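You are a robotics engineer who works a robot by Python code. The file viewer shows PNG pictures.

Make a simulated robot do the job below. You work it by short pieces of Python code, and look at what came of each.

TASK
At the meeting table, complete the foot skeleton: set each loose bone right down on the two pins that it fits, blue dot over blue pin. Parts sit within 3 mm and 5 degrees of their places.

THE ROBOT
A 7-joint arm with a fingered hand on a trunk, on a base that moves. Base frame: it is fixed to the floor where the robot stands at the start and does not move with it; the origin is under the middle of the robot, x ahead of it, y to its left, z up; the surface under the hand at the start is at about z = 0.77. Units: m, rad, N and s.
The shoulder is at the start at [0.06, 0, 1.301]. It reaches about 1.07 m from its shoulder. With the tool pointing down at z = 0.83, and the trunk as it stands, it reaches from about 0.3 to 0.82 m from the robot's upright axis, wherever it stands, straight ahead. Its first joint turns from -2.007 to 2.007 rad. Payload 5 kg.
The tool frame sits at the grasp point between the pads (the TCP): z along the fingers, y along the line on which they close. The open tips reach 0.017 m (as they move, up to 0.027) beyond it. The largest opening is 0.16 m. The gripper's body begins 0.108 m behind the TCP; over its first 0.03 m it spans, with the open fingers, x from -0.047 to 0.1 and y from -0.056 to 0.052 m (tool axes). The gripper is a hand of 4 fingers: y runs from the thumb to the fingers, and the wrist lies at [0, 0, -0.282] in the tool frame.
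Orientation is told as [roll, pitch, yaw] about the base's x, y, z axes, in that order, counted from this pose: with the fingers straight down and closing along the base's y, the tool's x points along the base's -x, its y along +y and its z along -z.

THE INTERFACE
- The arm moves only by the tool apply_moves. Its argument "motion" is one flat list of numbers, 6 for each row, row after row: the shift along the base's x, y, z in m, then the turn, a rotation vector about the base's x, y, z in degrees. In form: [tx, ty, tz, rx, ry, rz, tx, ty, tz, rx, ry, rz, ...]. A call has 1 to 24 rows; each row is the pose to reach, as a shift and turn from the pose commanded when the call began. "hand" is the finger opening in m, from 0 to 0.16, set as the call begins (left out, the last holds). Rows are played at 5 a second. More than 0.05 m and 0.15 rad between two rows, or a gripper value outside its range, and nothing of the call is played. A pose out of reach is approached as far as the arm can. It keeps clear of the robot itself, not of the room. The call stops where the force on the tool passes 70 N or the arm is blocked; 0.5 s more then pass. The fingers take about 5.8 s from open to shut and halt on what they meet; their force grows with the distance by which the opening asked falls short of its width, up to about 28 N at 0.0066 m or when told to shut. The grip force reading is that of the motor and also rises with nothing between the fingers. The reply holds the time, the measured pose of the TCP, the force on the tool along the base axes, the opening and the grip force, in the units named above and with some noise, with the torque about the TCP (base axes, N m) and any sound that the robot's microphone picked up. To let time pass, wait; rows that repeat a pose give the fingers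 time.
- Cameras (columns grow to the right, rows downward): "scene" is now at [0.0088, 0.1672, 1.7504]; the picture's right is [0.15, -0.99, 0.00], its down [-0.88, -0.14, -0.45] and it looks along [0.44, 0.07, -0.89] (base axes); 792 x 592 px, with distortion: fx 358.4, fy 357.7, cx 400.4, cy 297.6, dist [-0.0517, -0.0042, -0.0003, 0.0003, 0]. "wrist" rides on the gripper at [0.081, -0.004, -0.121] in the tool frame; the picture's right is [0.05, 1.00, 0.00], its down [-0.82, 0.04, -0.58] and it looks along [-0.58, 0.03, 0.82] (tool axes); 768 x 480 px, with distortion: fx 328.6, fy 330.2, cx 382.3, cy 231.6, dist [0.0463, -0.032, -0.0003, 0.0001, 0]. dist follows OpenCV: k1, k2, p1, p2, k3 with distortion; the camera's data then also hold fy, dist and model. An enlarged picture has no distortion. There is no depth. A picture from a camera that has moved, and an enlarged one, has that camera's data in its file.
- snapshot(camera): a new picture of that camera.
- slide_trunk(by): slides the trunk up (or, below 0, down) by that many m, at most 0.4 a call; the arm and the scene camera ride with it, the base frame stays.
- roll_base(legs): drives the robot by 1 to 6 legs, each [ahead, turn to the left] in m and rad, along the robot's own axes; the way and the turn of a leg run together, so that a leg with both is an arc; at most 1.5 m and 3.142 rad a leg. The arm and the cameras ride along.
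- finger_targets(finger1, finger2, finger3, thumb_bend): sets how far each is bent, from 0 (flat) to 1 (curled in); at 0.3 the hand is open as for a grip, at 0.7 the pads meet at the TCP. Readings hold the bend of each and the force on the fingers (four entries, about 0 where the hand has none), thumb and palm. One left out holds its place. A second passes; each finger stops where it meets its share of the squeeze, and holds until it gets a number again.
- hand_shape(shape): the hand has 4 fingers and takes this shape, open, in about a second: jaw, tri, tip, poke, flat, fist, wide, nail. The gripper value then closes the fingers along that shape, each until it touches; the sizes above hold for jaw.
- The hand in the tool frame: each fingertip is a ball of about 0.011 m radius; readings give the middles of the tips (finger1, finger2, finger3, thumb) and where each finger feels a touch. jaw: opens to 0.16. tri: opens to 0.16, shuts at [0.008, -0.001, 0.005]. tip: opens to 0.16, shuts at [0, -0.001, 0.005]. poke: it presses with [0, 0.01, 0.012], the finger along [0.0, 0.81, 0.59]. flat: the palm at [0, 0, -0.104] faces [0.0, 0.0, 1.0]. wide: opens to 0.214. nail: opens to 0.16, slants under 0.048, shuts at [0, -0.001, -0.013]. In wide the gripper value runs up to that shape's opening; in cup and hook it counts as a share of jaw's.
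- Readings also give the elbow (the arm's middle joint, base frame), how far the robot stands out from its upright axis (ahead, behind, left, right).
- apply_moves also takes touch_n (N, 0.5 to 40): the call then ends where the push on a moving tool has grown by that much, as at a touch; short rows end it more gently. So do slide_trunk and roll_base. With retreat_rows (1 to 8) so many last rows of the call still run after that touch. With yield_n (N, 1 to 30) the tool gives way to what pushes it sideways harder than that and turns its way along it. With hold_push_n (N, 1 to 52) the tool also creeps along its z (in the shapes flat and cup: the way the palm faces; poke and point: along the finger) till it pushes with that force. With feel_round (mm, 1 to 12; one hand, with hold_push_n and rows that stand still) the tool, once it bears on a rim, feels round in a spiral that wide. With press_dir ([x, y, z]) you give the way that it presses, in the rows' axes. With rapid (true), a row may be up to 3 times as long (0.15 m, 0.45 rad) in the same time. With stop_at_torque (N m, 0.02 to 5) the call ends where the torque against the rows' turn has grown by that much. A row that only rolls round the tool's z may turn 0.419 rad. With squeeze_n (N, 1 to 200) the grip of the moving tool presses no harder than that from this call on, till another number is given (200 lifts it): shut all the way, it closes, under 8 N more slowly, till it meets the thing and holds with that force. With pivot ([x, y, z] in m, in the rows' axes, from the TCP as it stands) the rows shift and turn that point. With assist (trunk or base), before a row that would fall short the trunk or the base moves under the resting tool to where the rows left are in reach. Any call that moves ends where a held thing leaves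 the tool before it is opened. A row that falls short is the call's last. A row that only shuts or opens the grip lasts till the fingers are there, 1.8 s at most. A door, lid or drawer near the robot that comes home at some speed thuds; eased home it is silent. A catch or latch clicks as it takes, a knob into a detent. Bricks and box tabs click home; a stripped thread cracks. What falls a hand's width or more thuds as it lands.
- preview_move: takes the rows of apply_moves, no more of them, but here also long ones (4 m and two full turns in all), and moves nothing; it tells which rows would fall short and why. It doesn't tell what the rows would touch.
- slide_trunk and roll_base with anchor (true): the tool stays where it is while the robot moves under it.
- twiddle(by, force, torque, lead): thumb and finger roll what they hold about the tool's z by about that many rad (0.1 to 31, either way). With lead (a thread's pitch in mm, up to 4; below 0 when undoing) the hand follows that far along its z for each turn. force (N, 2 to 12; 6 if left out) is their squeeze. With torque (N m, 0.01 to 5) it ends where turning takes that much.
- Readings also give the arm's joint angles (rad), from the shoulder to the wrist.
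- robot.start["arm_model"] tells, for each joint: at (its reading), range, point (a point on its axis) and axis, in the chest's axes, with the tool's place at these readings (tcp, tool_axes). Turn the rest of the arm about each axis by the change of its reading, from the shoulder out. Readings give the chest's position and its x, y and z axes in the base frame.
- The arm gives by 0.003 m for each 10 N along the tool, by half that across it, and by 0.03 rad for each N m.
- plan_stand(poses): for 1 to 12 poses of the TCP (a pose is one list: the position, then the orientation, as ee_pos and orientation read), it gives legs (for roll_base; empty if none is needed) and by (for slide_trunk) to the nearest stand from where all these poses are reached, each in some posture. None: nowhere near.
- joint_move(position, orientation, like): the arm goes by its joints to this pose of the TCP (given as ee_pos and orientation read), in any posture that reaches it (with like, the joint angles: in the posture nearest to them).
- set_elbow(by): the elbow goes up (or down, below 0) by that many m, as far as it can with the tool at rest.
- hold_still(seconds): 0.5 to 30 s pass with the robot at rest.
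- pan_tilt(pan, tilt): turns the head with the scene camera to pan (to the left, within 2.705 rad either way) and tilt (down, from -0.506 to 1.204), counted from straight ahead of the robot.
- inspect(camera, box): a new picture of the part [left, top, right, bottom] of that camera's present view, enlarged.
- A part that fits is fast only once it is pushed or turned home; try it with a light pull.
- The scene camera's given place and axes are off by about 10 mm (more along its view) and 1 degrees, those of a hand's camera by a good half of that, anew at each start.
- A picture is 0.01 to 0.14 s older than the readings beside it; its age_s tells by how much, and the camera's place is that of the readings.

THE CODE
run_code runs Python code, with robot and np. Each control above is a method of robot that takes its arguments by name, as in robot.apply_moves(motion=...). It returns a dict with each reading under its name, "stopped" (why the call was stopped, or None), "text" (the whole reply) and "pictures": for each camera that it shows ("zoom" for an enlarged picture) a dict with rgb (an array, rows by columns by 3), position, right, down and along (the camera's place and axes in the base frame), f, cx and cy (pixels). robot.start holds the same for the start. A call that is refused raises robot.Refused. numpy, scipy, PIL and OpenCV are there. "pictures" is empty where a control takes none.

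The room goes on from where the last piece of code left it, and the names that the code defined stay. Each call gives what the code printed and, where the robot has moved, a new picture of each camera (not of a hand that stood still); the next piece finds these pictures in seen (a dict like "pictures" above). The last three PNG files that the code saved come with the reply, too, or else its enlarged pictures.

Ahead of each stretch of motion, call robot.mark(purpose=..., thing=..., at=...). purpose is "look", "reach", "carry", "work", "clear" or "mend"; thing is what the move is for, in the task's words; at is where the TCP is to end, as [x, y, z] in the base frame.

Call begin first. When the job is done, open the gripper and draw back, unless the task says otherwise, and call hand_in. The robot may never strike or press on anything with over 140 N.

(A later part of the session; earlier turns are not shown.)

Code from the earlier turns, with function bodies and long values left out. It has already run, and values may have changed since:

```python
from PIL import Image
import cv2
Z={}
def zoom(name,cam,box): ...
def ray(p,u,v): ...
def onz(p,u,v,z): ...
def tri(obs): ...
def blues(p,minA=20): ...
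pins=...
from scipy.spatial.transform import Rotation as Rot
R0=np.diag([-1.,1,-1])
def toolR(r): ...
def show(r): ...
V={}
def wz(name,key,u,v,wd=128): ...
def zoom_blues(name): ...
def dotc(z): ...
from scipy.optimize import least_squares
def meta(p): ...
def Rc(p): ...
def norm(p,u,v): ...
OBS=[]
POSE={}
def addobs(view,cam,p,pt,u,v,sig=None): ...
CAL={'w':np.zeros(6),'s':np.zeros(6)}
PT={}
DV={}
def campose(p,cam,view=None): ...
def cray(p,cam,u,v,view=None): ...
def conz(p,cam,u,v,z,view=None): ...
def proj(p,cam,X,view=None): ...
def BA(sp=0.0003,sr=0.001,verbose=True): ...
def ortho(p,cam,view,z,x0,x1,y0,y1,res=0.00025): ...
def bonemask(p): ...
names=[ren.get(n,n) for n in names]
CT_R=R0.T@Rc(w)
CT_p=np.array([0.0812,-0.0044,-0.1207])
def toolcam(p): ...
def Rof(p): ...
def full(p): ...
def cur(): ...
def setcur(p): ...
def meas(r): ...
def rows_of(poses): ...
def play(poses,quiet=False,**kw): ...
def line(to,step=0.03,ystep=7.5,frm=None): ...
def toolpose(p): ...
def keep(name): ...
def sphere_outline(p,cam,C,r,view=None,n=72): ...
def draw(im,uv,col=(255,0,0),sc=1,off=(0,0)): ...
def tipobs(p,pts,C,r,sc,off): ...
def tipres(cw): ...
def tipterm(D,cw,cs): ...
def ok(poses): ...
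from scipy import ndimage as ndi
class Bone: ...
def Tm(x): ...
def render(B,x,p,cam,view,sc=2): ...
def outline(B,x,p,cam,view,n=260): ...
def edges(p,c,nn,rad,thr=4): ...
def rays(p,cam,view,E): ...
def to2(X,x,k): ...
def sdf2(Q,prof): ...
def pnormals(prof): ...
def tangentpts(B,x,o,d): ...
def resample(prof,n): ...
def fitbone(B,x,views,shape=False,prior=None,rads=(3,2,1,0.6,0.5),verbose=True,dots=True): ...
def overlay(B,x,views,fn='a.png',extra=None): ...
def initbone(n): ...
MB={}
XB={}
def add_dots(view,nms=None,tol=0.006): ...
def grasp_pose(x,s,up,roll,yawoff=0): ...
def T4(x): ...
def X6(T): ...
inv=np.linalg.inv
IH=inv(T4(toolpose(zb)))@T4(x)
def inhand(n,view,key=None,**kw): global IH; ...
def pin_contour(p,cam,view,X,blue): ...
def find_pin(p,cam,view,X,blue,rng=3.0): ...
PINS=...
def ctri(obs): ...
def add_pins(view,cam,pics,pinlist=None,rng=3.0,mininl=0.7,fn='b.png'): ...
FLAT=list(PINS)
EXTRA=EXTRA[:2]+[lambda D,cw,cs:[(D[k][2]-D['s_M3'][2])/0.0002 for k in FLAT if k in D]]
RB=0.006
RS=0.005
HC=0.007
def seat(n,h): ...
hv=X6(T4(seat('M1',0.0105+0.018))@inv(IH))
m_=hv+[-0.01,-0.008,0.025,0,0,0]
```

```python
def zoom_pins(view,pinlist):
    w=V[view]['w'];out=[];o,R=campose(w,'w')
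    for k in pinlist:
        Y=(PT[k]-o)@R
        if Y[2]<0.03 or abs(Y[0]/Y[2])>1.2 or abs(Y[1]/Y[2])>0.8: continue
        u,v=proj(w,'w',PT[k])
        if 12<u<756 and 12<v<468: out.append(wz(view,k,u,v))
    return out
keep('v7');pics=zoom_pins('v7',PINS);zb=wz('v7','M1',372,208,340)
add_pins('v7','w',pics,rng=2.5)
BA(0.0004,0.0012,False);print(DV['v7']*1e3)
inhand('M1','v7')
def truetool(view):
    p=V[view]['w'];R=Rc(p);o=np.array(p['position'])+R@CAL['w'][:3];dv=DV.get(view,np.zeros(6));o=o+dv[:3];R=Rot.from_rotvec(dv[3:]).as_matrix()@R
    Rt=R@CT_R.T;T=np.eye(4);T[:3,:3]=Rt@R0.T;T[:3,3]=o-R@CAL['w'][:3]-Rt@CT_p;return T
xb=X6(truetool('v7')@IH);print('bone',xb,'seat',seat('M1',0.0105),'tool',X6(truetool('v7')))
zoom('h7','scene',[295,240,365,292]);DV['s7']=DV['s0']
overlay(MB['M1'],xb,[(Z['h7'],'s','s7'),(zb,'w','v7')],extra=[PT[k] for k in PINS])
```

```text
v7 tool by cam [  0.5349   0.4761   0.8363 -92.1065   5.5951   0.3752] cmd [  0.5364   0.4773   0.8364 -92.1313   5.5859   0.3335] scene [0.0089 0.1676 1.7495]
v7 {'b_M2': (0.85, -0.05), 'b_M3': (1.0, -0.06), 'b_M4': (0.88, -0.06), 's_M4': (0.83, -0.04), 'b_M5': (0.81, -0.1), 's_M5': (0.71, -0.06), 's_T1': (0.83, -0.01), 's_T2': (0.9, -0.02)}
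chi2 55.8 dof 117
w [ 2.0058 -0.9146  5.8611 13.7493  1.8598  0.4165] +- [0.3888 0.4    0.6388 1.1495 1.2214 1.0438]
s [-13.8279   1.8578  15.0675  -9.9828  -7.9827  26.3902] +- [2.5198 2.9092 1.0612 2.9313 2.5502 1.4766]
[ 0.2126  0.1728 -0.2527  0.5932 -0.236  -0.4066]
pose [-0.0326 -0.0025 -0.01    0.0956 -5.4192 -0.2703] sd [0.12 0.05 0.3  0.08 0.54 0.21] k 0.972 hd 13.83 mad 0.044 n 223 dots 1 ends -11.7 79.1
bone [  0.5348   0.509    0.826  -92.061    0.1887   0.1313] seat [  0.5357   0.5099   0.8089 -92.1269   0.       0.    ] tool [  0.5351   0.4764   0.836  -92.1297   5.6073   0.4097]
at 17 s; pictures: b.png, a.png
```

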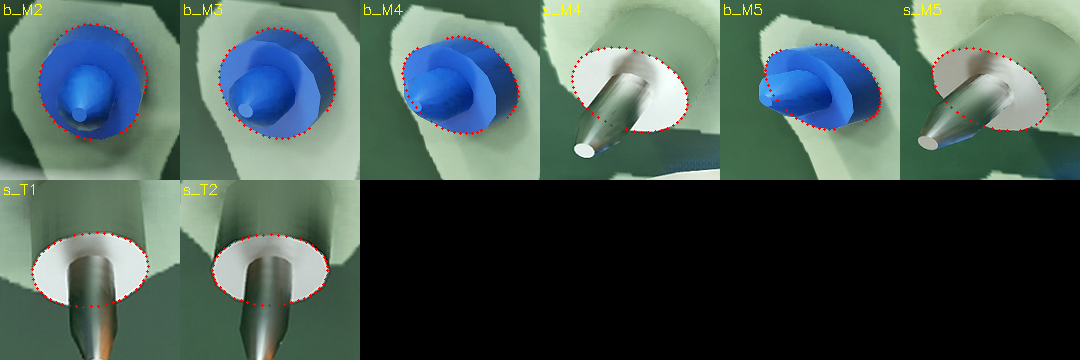

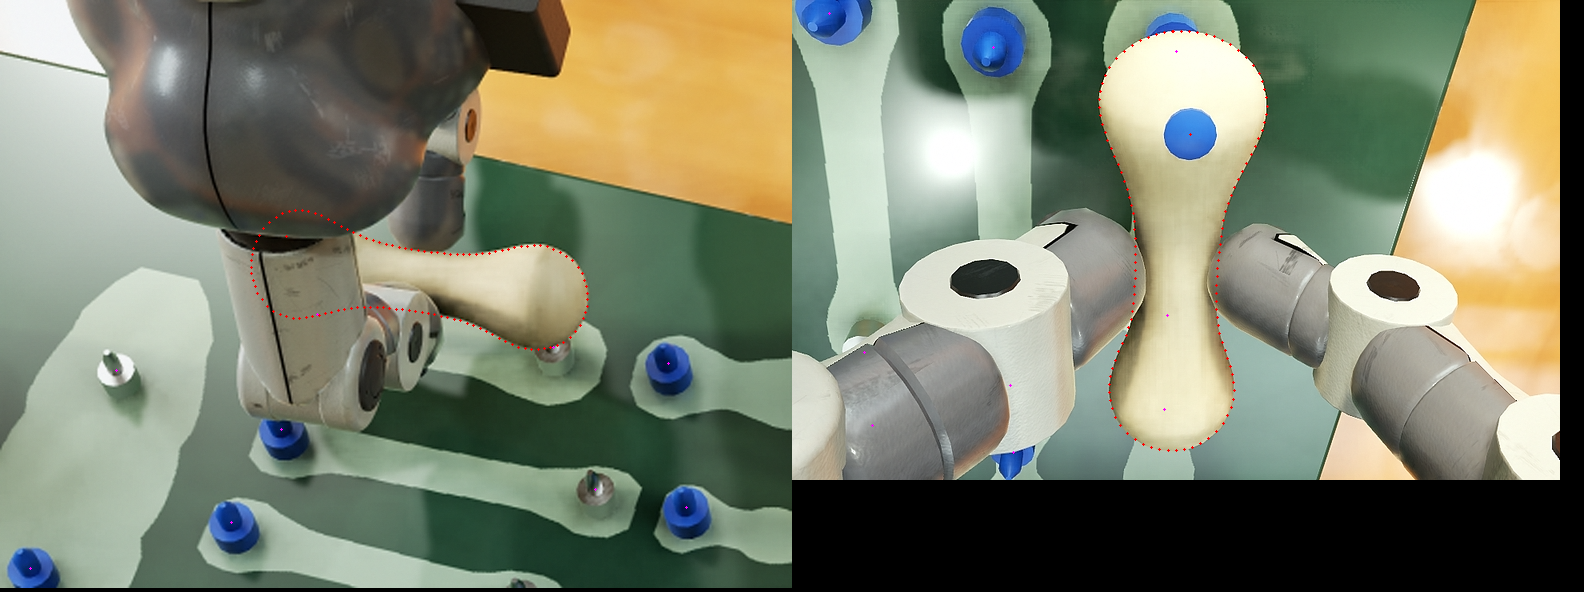

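```python
def target_cmd(n,view,h):
    want=X6(T4(seat(n,h))@inv(IH));now=X6(truetool(view));d=want-now;d[3]=(d[3]+180)%360-180
    return V[view]['cmd']+d
t1=target_cmd('M1','v7',0.0105+0.013);t2=target_cmd('M1','v7',0.0105-0.001);print(t1,t2)
r=play([t1]+line(t2,0.002,frm=t1),touch_n=2.5);print(r['text'])
```

```text
[  0.5373   0.4781   0.8324 -92.198    5.3974   0.2019] [  0.5373   0.4781   0.8184 -92.198    5.3974   0.2019]
t 19.0 stop stopped in row 8: the force on the tool changed by as much as was asked; the commanded pose now lies on the row's line, as far along as the tool got | pos [0.5368 0.4783 0.8196] rpy [  5.56   0.4  -92.13] F [-1.4, -1.7, 1.2] T [-0.01, -0.02, 0.01] w 0.0141 g 5.5
   ff [0.0, 3.6, 0.1, 0.0, 4.5, 0.1] tips [[0.0305, 0.1121, -0.0046], [-0.0001, 0.0141, 0.0057], [-0.0298, 0.1126, -0.0049], [-0.0006, -0.0196, 0.0028]] q [-0.463, 1.365, 0.611, 1.216, 2.382, -0.927, -1.482] chest [0.0001, -0.0003, 1.2998]
time_s: 19.0
ee_pos: [0.5368, 0.4783, 0.8196]
orientation: [0.097, 0.007, -1.608]
ft_force: [-1.4, -1.7, 1.2]
ft_torque: [-0.01, -0.02, 0.01]
gripper_width: 0.0141
grasp_force: 5.5
shape: tip
bend: [0.12, 0.68, 0.12, 0.65]
finger forces: [0.0, 3.6, 0.1, 0.0, 4.5, 0.1]
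fingertips: [[0.0305, 0.1121, -0.0046], [-0.0001, 0.0141, 0.0057], [-0.0298, 0.1126, -0.0049], [-0.0006, -0.0196, 0.0028]]
touch: [-, [-0.0012, 0.0061, 0.0077], -, [0.0009, -0.0117, 0.0078]]
joint angles: [-0.463, 1.365, 0.611, 1.216, 2.382, -0.927, -1.482]
elbow: [0.3955, 0.1933, 1.3466]
joints allow a turn about the tool's z of: [4.712, -1.745]
trunk travel left (down, up): [-0.909, 0.081]
robot x, y, heading: [-0.002, 0.001, 0.0]
stands out: [0.664, 0.302, 0.585, 0.345]
chest position: [0.0001, -0.0003, 1.2998]
chest axes: [[1.0, 0.0, 0.0001], [0.0, 1.0, -0.0001], [-0.0001, 0.0001, 1.0]]
head pan, tilt: [0.154, 1.105]
stopped in row 8: the force on the tool changed by as much as was asked; the commanded pose now lies on the row's line, as far along as the tool got
at 19 s; pictures: scene, wrist
```

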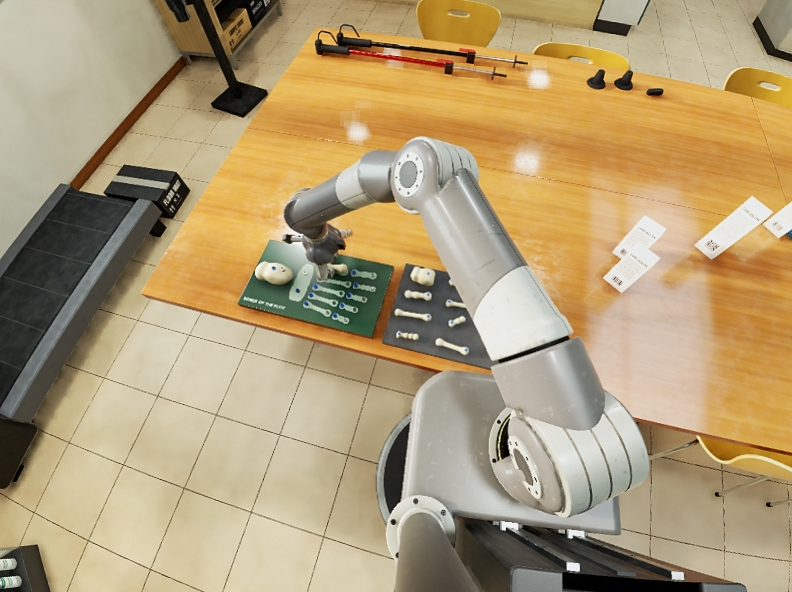

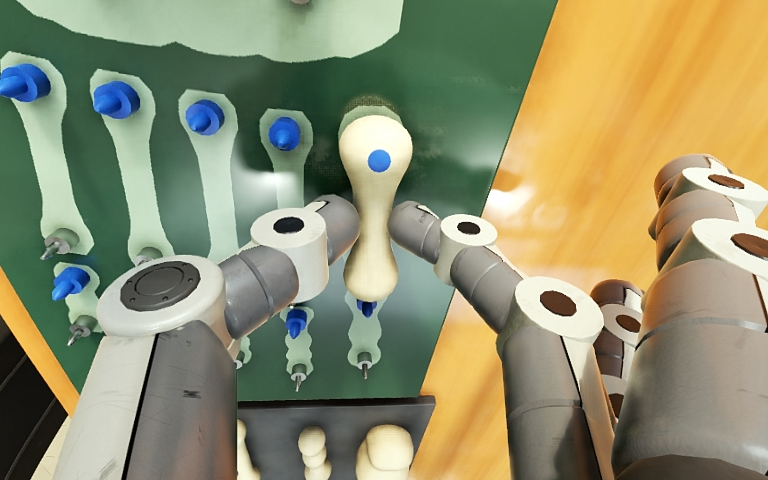

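```python
FREE=list(PINS)
def locate(view,n=None,wd=340,ba=False,pl=None):
    keep(view);pl=pl or [k for k in FREE if k[2:]!=n];pics=zoom_pins(view,pl)
    if n: wz(view,n,372,208,wd)
    add_pins(view,'w',pics,pl,rng=2.5,fn=None)
    if ba: BA(0.0004,0.0012,False)
    else: resect(view)
def resect(view):
    ob=[o for o in OBS if o[0]==view]
    if not ob: print('no landmarks');return
    P,R,cam=POSE[view];c=CAL[cam];o0=P+R@c[:3];R=R@Rot.from_rotvec(c[3:]).as_matrix();X=np.array([PT[o[2]] for o in ob]);xy=np.array([o[3] for o in ob]);sg=np.array([o[4] for o in ob])
    def f(d):
        Y=(X-o0-d[:3]*1e-3)@(Rot.from_rotvec(d[3:]*1e-3).as_matrix()@R);return np.r_[((Y[:,:2]/Y[:,2:]-xy)/sg[:,None]).ravel(),d[:3]/0.4,d[3:]/1.2]
    s=least_squares(f,np.zeros(6),loss='soft_l1',f_scale=2);DV[view]=s.x*1e-3;print('resect',s.x.round(2),'res',np.linalg.norm(s.fun[:-6].reshape(-1,2),axis=1).round(1))
def offs(n,xb):
    s=seat(n,0);L=np.linalg.norm(PT['b_'+n]-PT['s_'+n]);T=inv(T4(s))@T4(xb)
    print(n,'over collars (along,across,up) blue',(T[:3,3]*1e3).round(2),'steel',((T@[L,0,0,1])[:3]*1e3-[L*1e3,0,0]).round(2),'yaw,roll,pitch',X6(T)[3:].round(2));return T
locate('v8','M1',ba=True);inhand('M1','v8');xb=X6(truetool('v8')@IH);offs('M1',xb)
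zoom('h8','scene',[315,253,365,290]);Image.fromarray(Z['h8']['rgb']).save('b.png')
```

```text
v8 tool by cam [  0.5364   0.4769   0.8189 -92.2851   5.5879   0.3891] cmd [  0.5368   0.4783   0.8196 -92.1316   5.5577   0.4011] scene [0.0086 0.1675 1.7495]
v8 {'b_M2': (0.94, -0.09), 'b_T2': (0.73, -0.06), 'b_M3': (0.96, -0.11), 'b_M4': (0.85, -0.13), 'b_M5': (0.73, -0.17), 's_M5': (0.75, -0.06), 's_T1': (0.88, -0.02), 's_T2': (0.88, -0.02), 's_T5': (0.77, -0.04)}
chi2 61.8 dof 135
w [ 1.9695 -0.8647  5.8797 14.1965  1.9717  0.7283] +- [0.3797 0.395  0.6383 1.0959 1.1488 0.9397]
s [-14.2294   1.793   15.2306  -9.9733  -7.5697  26.7947] +- [2.427  2.8678 1.0258 2.8979 2.4654 1.4341]
pose [-0.0325 -0.0023 -0.0101  0.1038 -5.7756 -0.7137] sd [0.12 0.05 0.31 0.08 0.54 0.21] k 0.972 hd 13.83 mad 0.044 n 213 dots 1 ends -11.7 79.1
M1 over collars (along,across,up) blue [ 0.03  0.18 10.3 ] steel [ 0.03  0.13 10.62] yaw,roll,pitch [-0.04 -0.18 -0.28]
at 19 s; pictures: a.png, b.png
```

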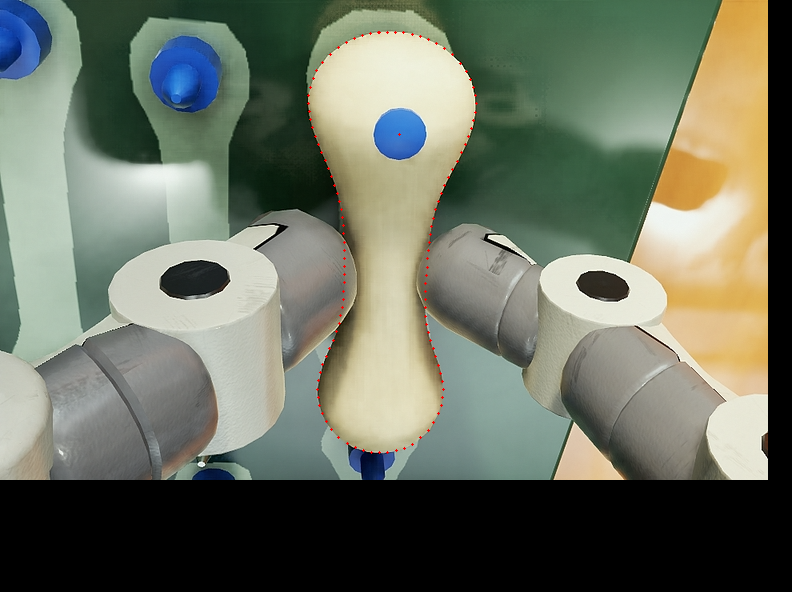

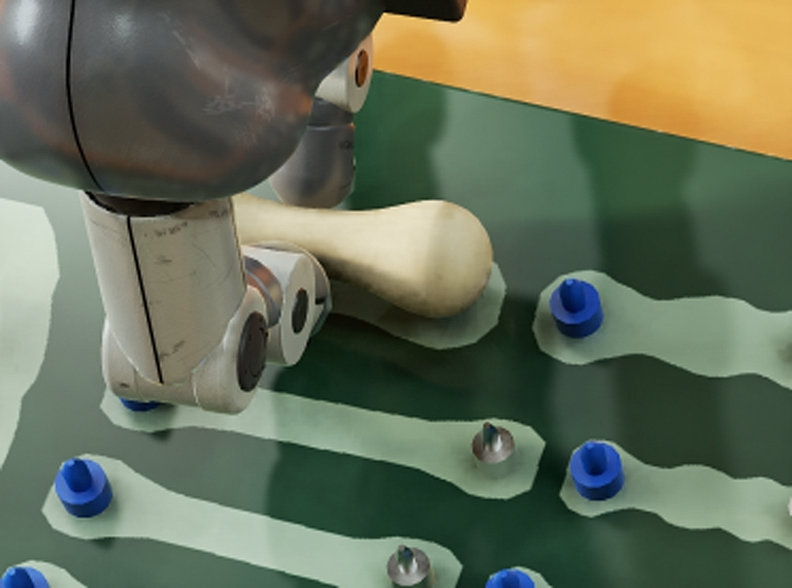

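```python
robot.mark(purpose='work',thing='first metatarsal bone',at=(cur()[:3]-[0,0,0.001]).tolist())
r=play(line(cur()-[0,0,0.003,0,0,0],0.001),touch_n=5);print(r['text'][-300:])
```

```text
t 20.2 stop None | pos [0.5363 0.4785 0.8178] rpy [  5.33   0.17 -92.02] F [-1.5, -0.1, 4.1] T [0.0, 0.04, 0.0] w 0.0147 g 4.6
   ff [0.0, 4.6, 0.0, 0.0, 5.8, 0.1] tips [[0.0305, 0.1121, -0.0046], [-0.0001, 0.0141, 0.0057], [-0.0298, 0.1126, -0.0049], [-0.0006, -0.0196, 0.0028]] q [-0.464, 1.374, 0.616, 1.201, 2.393, -0.944, -1.487] chest [-0.0001, -0.0005, 1.2998]
of: [4.712, -1.745]
trunk travel left (down, up): [-0.909, 0.081]
robot x, y, heading: [-0.002, 0.001, 0.0]
stands out: [0.664, 0.302, 0.586, 0.345]
chest position: [-0.0001, -0.0005, 1.2998]
chest axes: [[1.0, 0.0, 0.0002], [0.0, 1.0, 0.0001], [-0.0002, -0.0001, 1.0]]
head pan, tilt: [0.154, 1.105]
at 20 s; pictures: scene, wrist
```

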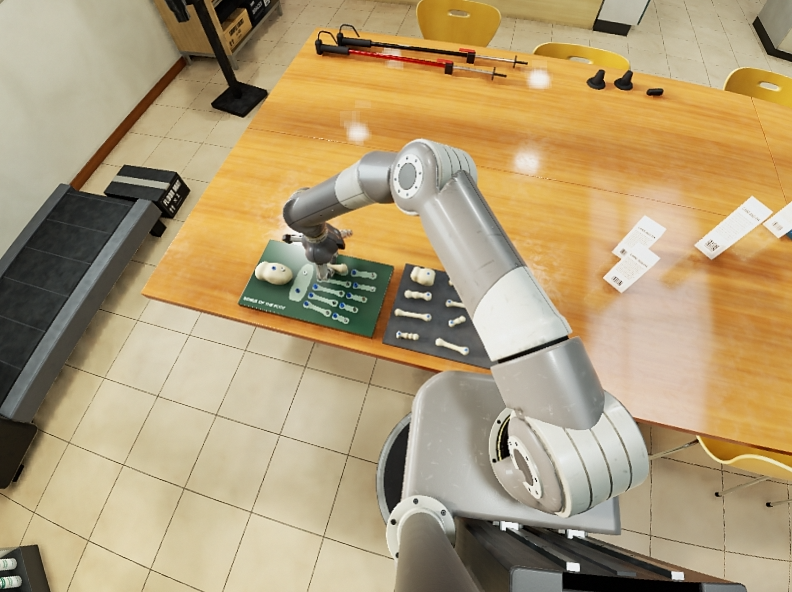

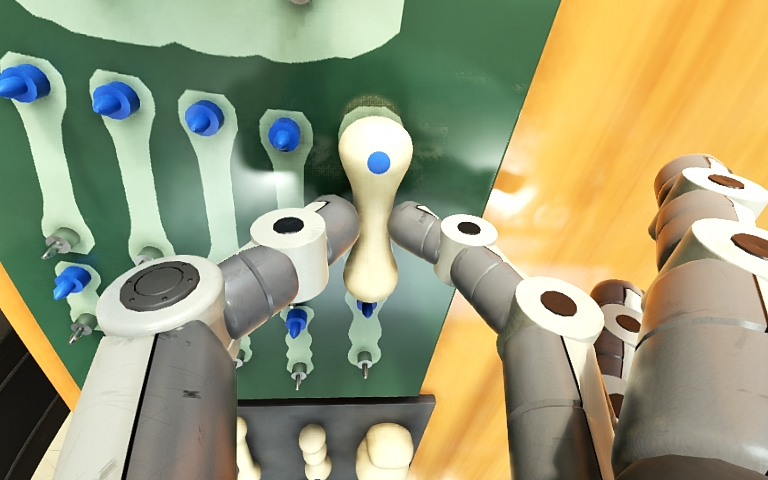

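```python
locate('v9','M1');inhand('M1','v9');xb=X6(truetool('v9')@IH);offs('M1',xb)
```

```text
v9 tool by cam [  0.5371   0.4781   0.8171 -92.169    5.3772   0.1006] cmd [  0.5368   0.4783   0.8166 -92.1316   5.5577   0.4011] scene [0.0083 0.1672 1.7496]
v9 {'b_M2': (0.9, -0.11), 'b_M3': (0.92, -0.13), 'b_M4': (0.83, -0.18), 's_M5': (0.75, -0.11), 's_T1': (0.83, -0.04), 's_T2': (0.88, -0.04), 's_T5': (0.77, -0.1)}
resect [-0.42 -0.26  0.86 -2.97  2.91 -1.1 ] res [0.3 0.2 0.5 0.4 0.2 0.2 0.5]
pose [-0.0323 -0.0023 -0.0091  0.064  -5.201  -0.21  ] sd [0.12 0.05 0.31 0.08 0.54 0.21] k 0.972 hd 13.83 mad 0.044 n 217 dots 1 ends -11.7 79.1
M1 over collars (along,across,up) blue [-0.02  0.18 10.4 ] steel [-0.02  0.13 10.74] yaw,roll,pitch [-0.04  0.02 -0.29]
at 20 s; pictures: a.png
```

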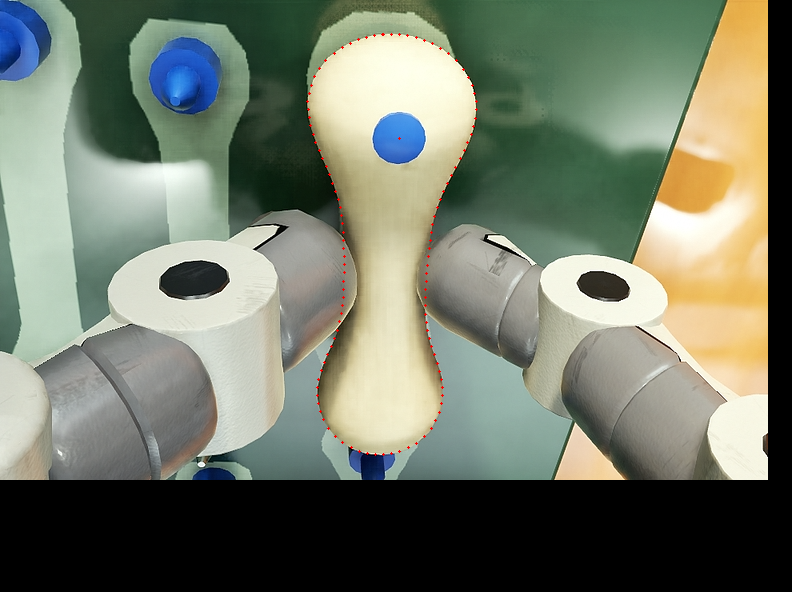

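```python
PLACED={'M1':xb};FREE=[k for k in FREE if k[2:]!='M1'];LOOSE=[n for n in names if n!='M1']
ZM=0.777
MB['M2'],x=initbone('M2');XB['M2']=fitbone(MB['M2'],x,[(Z['m3'],'s','s0')],shape=True,prior=[0.01,0.01,0.001,10,0.3,0.3])
def smooth(way,step=0.032,astep=8.0,ease=True):
    # rounded path through waypoints, slow at both ends
    W=np.array([cur()]+[full(w) for w in way])
    for _ in range(4):
        Q=[W[0]]
        for a_,b_ in zip(W[:-1],W[1:]):
            L=np.linalg.norm(b_[:3]-a_[:3]);f=min(0.25,0.03/max(L,1e-6));Q+=[a_+(b_-a_)*f,b_-(b_-a_)*f]
        W=np.array(Q+[W[-1]])
    d=np.diff(W,axis=0);c=np.r_[0,np.cumsum(np.maximum(np.linalg.norm(d[:,:3],axis=1)/step,np.linalg.norm(d[:,3:],axis=1)/astep))]
    ramp=[0.3,0.6] if ease else []
    n=max(0,int(np.ceil(c[-1]-2*sum(ramp))));w=np.array(ramp+[1]*n+ramp[::-1],float);u=np.cumsum(w)/w.sum()*c[-1]
    return [np.array([np.interp(q,c,W[:,j]) for j in range(6)]) for q in u]
gp=grasp_pose(XB['M2'],0.044,0.006,3,-360);pre=gp+[0,0,0.028,0,0,0];print(pre)
robot.mark(purpose='clear',thing='first metatarsal bone',at=(cur()[:3]+[0,0,0.002]).tolist())
r=play([cur()+[0,0,0.001,0,0,0],cur()+[0,0,0.002,0,0,0],cur()+[0,0,0.003,0,0,0]],hand=0.028)
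up=cur()+[0,0,0.05,-10,0,0];ov=pre+[0,0,0.04,10,0,0]
path=smooth([up,ov,pre],astep=8.4);print(len(path),robot.preview_move(motion=rows_of(path[:24]))['text'])
```

```text
pose [ 0.4159  0.1747  0.7879 86.8847  0.0001 -0.0129] sd [0.4  0.13 0.92 0.14 0.3  0.3 ] k 0.981 hd 10.23 mad 0.029 n 260 dots 1 ends -8.8 97.9
[   0.4185    0.2186    0.8269 -273.1153    3.        0.    ]
t 21.3 stop None | pos [0.5372 0.4785 0.8173] rpy [  5.33   0.17 -92.02] F [0.7, 0.0, 0.4] T [-0.05, 0.0, -0.03] w 0.0296 g 0.0
   ff [0.0, 0.0, 0.1, 0.1, 0.1, 0.0] tips [[0.0298, 0.1196, -0.0104], [0.0005, 0.0229, 0.0057], [-0.0305, 0.1201, -0.0097], [-0.0001, -0.027, 0.0042]] q [-0.463, 1.37, 0.616, 1.206, 2.391, -0.942, -1.487] chest [0.0003, -0.0001, 1.2998]
24 every row is in reach
fingertips at the last pose, as now bent (base frame): [[0.298, 0.195, 0.841], [0.395, 0.22, 0.821], [0.301, 0.255, 0.842], [0.445, 0.217, 0.82]]
at 21 s; pictures: scene, wrist
```

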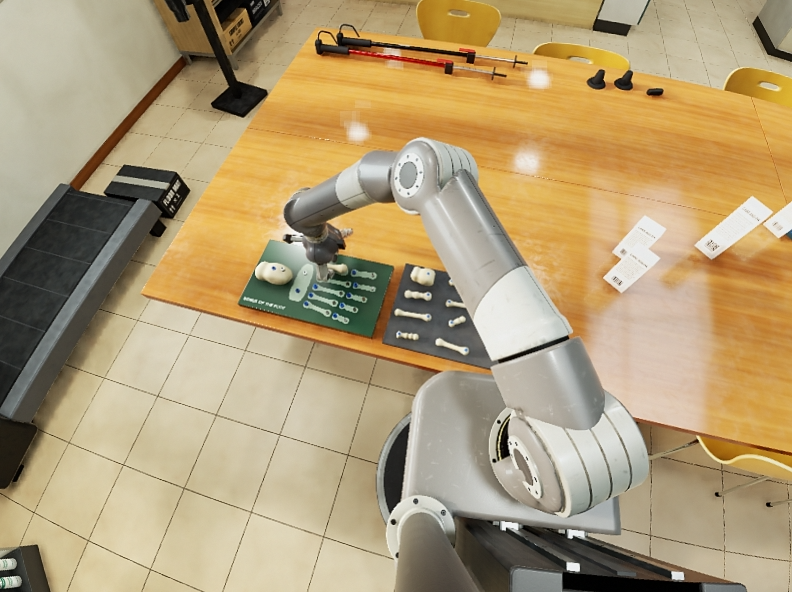

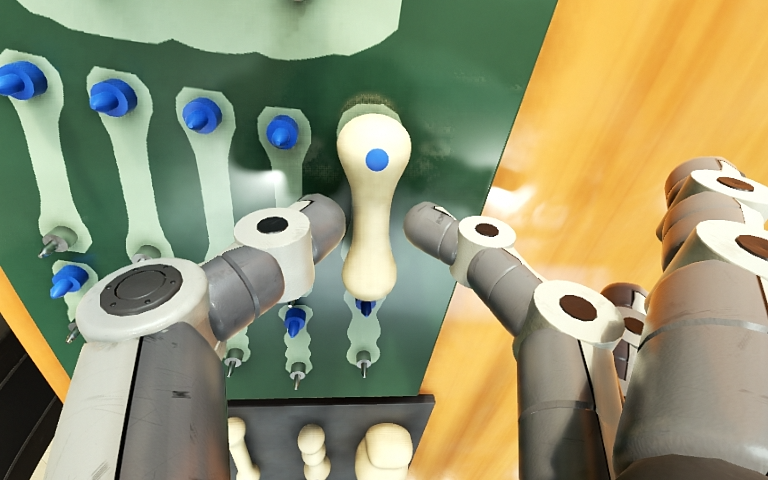

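```python
print(np.array(path)[[0,1,2,3,-4,-3,-2,-1]])
assert np.linalg.norm(path[1][:2]-cur()[:2])<0.004
robot.mark(purpose='reach',thing='second metatarsal bone',at=gp[:3].tolist())
r=play(path)
```

```text
[[   0.5368    0.4783    0.8292  -94.0496    5.5577    0.4011]
 [   0.5367    0.478     0.8482  -98.0236    5.5548    0.4006]
 [   0.5324    0.4687    0.8611 -106.4143    5.463     0.3862]
 [   0.5269    0.4566    0.8656 -114.8047    5.3443    0.3676]
 [   0.4238    0.2302    0.8612 -257.4382    3.1134    0.0178]
 [   0.4191    0.22      0.8527 -265.8289    3.0131    0.002 ]
 [   0.4185    0.2186    0.8364 -270.7178    3.        0.    ]
 [   0.4185    0.2186    0.8269 -273.1153    3.        0.    ]]
t 26.5 stop None | pos [0.4199 0.2189 0.8268] rpy [ 2.86 -0.4  86.97] F [-0.2, 0.0, 0.4] T [0.02, -0.03, 0.01] w 0.0284 g 0.1
   ff [0.0, 0.1, 0.1, 0.0, 0.0, 0.1] tips [[0.0299, 0.1231, -0.0132], [0.0, 0.0239, 0.0065], [-0.0302, 0.1225, -0.0132], [-0.0004, -0.0265, 0.0039]] q [-0.319, 0.976, 0.218, 2.051, 2.471, -0.258, 1.293] chest [-0.0004, 0.0002, 1.3005]
at 27 s; pictures: scene, wrist
```

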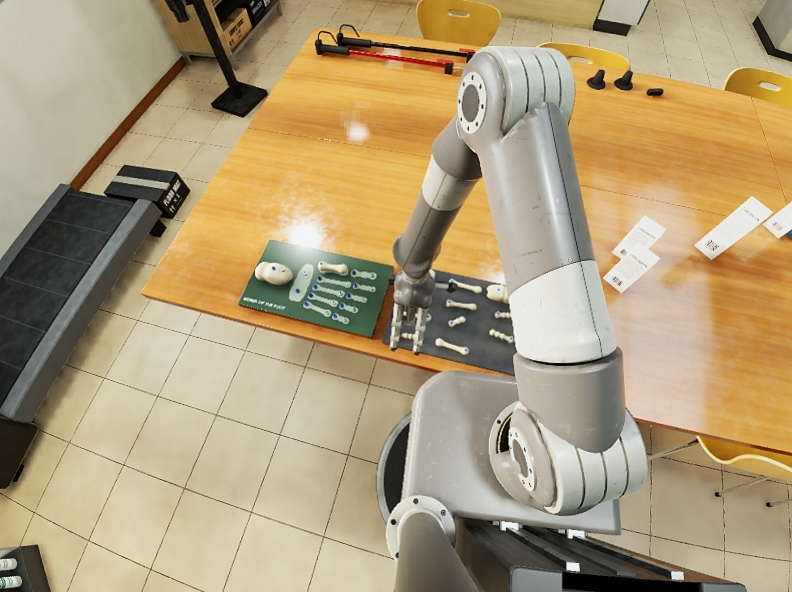

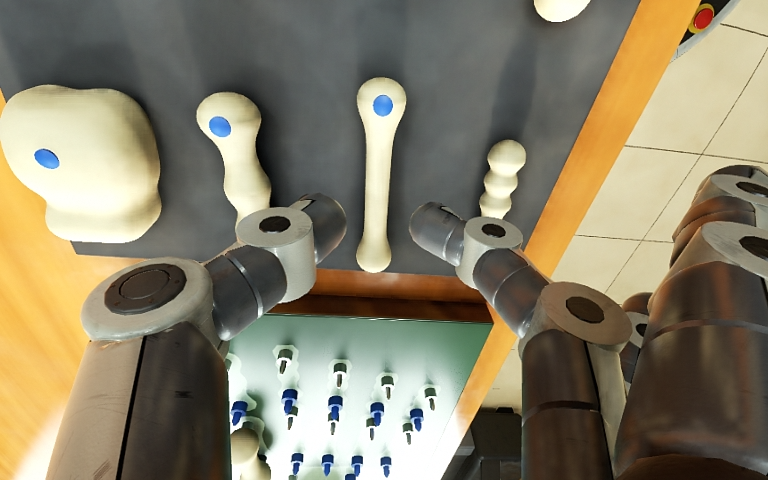

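```python
keep('v10');w=V['v10']['w']
for n in ('M2','T1','talus'): wz('v10','dot'+n,*proj(w,'w',PT['d_'+n]))
add_dots('v10',LOOSE)
zb=wz('v10','M2',378,175,350);wz('v10','T1',232,160,260);wz('v10','talus',85,165,290);zc=wz('v10','c2',77,254);zs=wz('v10','side',260,440)
pics=zoom_pins('v10',['s_T2','s_T3','s_T4','s_T5']);add_pins('v10','w',pics,['s_T2','s_T3','s_T4','s_T5'],fn=None)
BA(0.0004,0.0012,False)
Image.fromarray(np.vstack([np.hstack([zc['rgb'],V['v5']['z']['c2']['rgb']]),np.hstack([zs['rgb'],V['v5']['z']['c1']['rgb']])])).save('b.png')
vs=[(Z['m3'],'s','s0'),(zb,'w','v10')]
XB['M2']=fitbone(MB['M2'],XB['M2'],vs,shape=True,prior=[0.01,0.01,0.01,10,0.3,0.3],rads=(2,1,0.6,0.5));overlay(MB['M2'],XB['M2'],vs);print((MB['M2'].prof*1e3).round(1).T)
```

```text
v10 tool by cam [ 0.4184  0.2187  0.8253 86.7002  2.9989 -0.3989] cmd [   0.4185    0.2186    0.8269 -273.1153    3.        0.    ] scene [0.0087 0.1676 1.7503]
v10 ['M2', 'T1', 'talus']
v10 {'s_T2': (0.88, -0.04), 's_T3': (0.85, -0.03), 's_T4': (0.85, -0.03), 's_T5': (0.85, -0.04)}
chi2 96.1 dof 163
w [ 1.8275 -0.8189  5.5222 14.3892  1.2215 -0.4361] +- [0.2639 0.3692 0.5467 0.8709 0.8791 0.7464]
s [-13.3538   1.741   14.685  -10.3148  -8.5736  27.1863] +- [2.1782 2.7028 0.9317 2.7904 2.3066 1.3831]
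pose [ 0.4153  0.1747  0.7883 86.8418  0.0043  0.0314] sd [0.04 0.1  0.13 0.04 0.27 0.14] k 0.973 hd 10.15 mad 0.027 n 520 dots 2 ends -8.7 98.0
[[-8.7 -8.5 -8.3 -7.6 -6.7 -5.4 -4.  -2.3 -0.4  1.5  3.3  5.1  6.9  8.7 10.4 12.2 14.1 15.9 17.8 19.7 21.6 23.4 25.3 27.2 29.1 31.  32.9 34.7 36.6 38.5 40.4
  42.3 44.2 46.1 47.9 49.8 51.7 53.6 55.5 57.4 59.3 61.1 63.  64.9 66.8 68.7 70.6 72.4 74.3 76.1 77.9 79.7 81.5 83.3 85.1 87.  88.9 90.7 92.4 94.  95.3 96.4
  97.2 97.6 98. ]
 [ 0.   1.9  3.7  5.5  7.1  8.6  9.8 10.6 10.9 10.8 10.5  9.9  9.3  8.6  8.   7.4  7.   6.6  6.4  6.3  6.2  6.1  6.1  6.1  6.1  6.1  6.1  6.1  6.1  6.1  6.1
   6.1  6.1  6.1  6.1  6.1  6.1  6.1  6.1  6.1  6.1  6.1  6.1  6.2  6.2  6.3  6.4  6.6  6.9  7.4  7.9  8.5  9.1  9.7 10.2 10.5 10.5 10.1  9.3  8.3  6.9  5.4
   3.7  1.9  0. ]]
at 27 s; pictures: b.png, a.png
```

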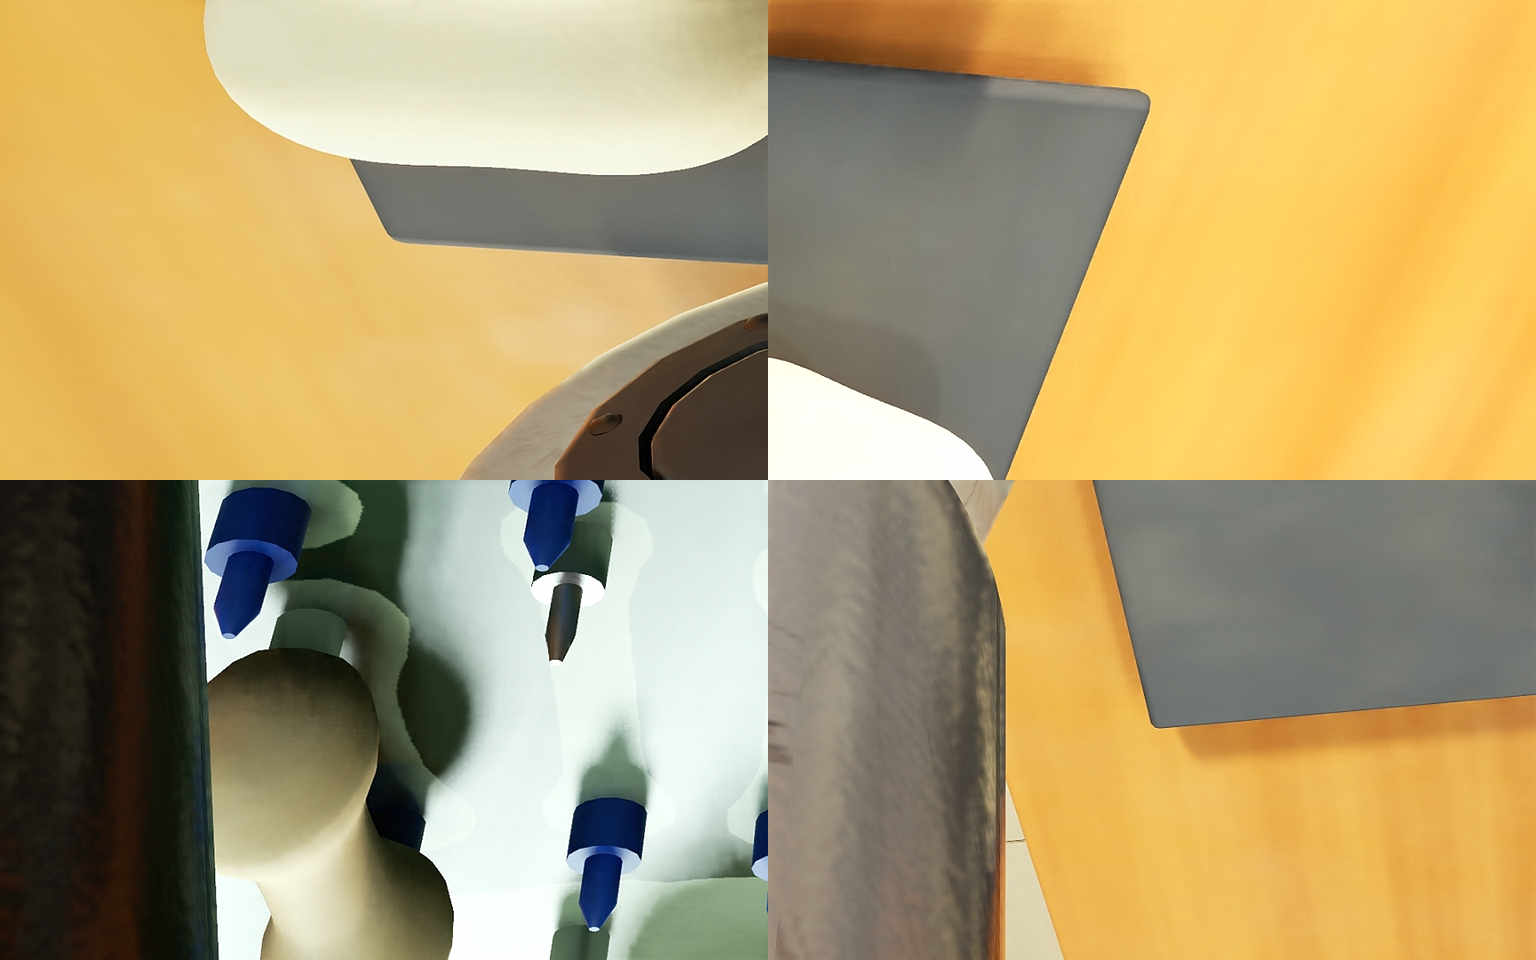

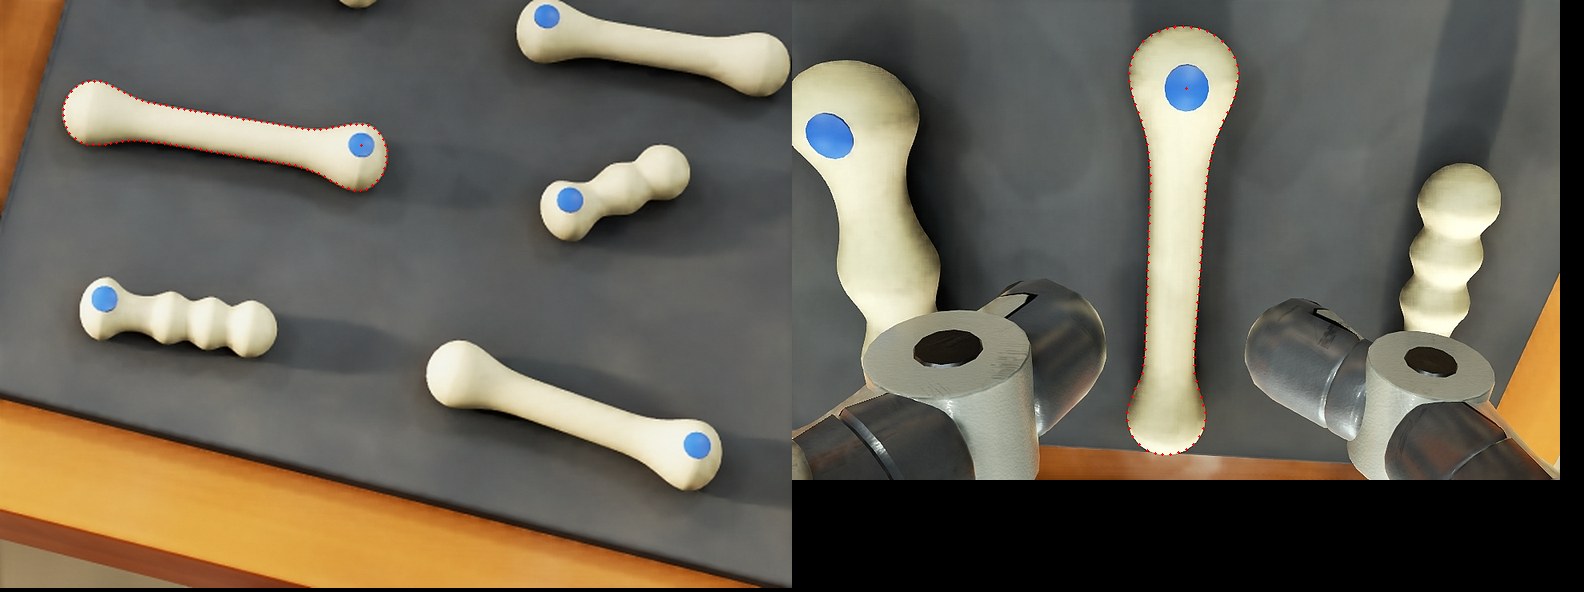

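```python
print(ctri([(zc,'w','v10',393,241),(V['v5']['z']['c2'],'w','v5',381,108)]),PT['mc_nr'],PT['d_M1'])
def cmd_for(want,view):
    d=want-X6(truetool(view));d[3]=(d[3]+180)%360-180;return V[view]['cmd']+d
G=np.array([0,-0.0015,0.005])
gp=grasp_pose(XB['M2'],0.044,0.0062,3);gc=cmd_for(gp,'v10');print(gp,gc)
m_=gc+[0,0,0.008,0,0,0]
r=play(line(m_,0.01)+line(gc,0.002,frm=m_),touch_n=2)
```

```text
(array([0.5924, 0.2607, 0.7805]), np.float64(2.0275009474664734e-05)) [ 0.2776 -0.1006  0.7798] [0.3284 0.005  0.8042]
[ 0.4165  0.2187  0.7996 86.8418  3.      0.    ] [   0.4164    0.2189    0.8006 -273.1473    3.047     0.3842]
t 28.4 stop None | pos [0.4167 0.2186 0.7996] rpy [ 2.81  0.11 87.03] F [-0.7, 0.5, 0.0] T [0.04, 0.0, 0.0] w 0.0284 g 0.1
   ff [0.1, 0.0, 0.0, 0.1, 0.0, 0.0] tips [[0.0299, 0.1231, -0.0132], [0.0, 0.0239, 0.0065], [-0.0302, 0.1225, -0.0132], [-0.0004, -0.0265, 0.0039]] q [-0.367, 1.037, 0.173, 2.016, 2.447, -0.215, 1.309] chest [-0.0002, 0.0002, 1.3005]
at 28 s; pictures: scene, wrist
```

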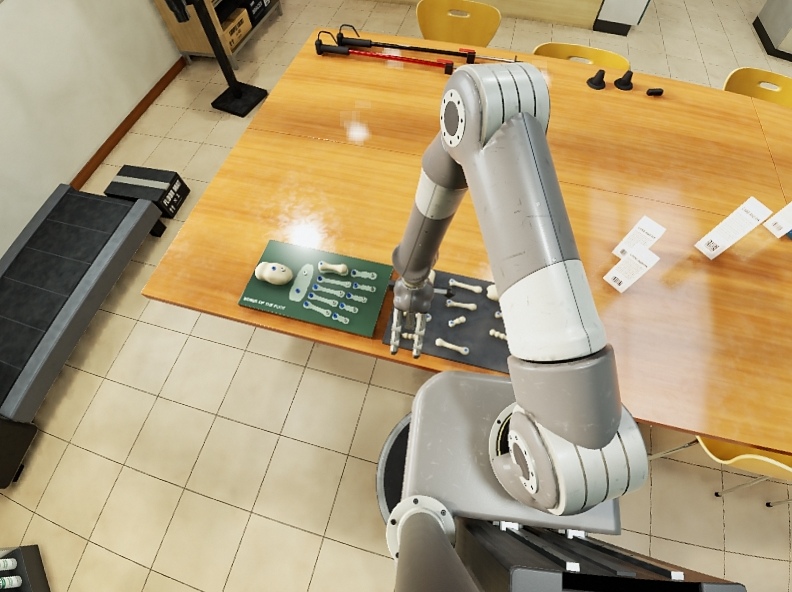

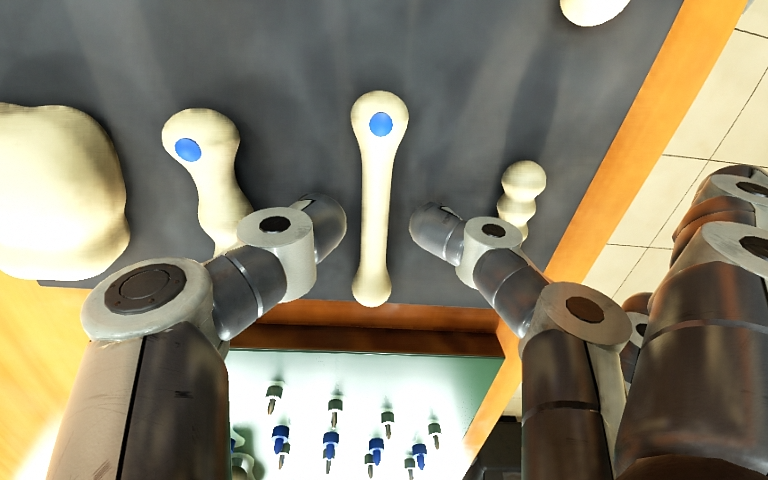

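```python
keep('v11');w=V['v11']['w']
for n in ('M2','T1'): wz('v11','dot'+n,*proj(w,'w',PT['d_'+n]))
add_dots('v11',LOOSE);wz('v11','M2',376,198,380);wz('v11','talus',60,190,300)
r=play([cur()-[0,0,0.0008,0,0,0]],hand=0.0,squeeze_n=12)
if r['grasp_force']<3: r=play([cur()],hand=0.0)
print(r.get('touch'))
```

```text
v11 tool by cam [ 0.4171  0.2189  0.7987 86.9354  2.7914  0.1697] cmd [   0.4164    0.2189    0.8006 -273.1473    3.047     0.3842] scene [0.0089 0.1675 1.7503]
v11 ['M2', 'T1']
t 30.1 stop None | pos [0.4169 0.2198 0.7996] rpy [ 2.81  0.11 87.03] F [-0.1, 0.7, 0.2] T [0.02, 0.05, -0.01] w 0.0077 g 5.4
   ff [0.0, 4.1, 0.0, 0.0, 3.9, 0.1] tips [[0.0292, 0.1184, -0.0087], [0.0004, 0.0146, 0.0056], [-0.0304, 0.1175, -0.0091], [0.0001, -0.0149, 0.0039]] q [-0.37, 1.038, 0.171, 2.016, 2.445, -0.213, 1.311] chest [-0.0003, 0.0002, 1.3005]
[None, [0.0003, 0.0057, 0.0095], None, [0.0, -0.0042, 0.0076]]
at 30 s; pictures: scene, wrist, 234_zoom.png, 235_zoom.png, 236_zoom.png
```

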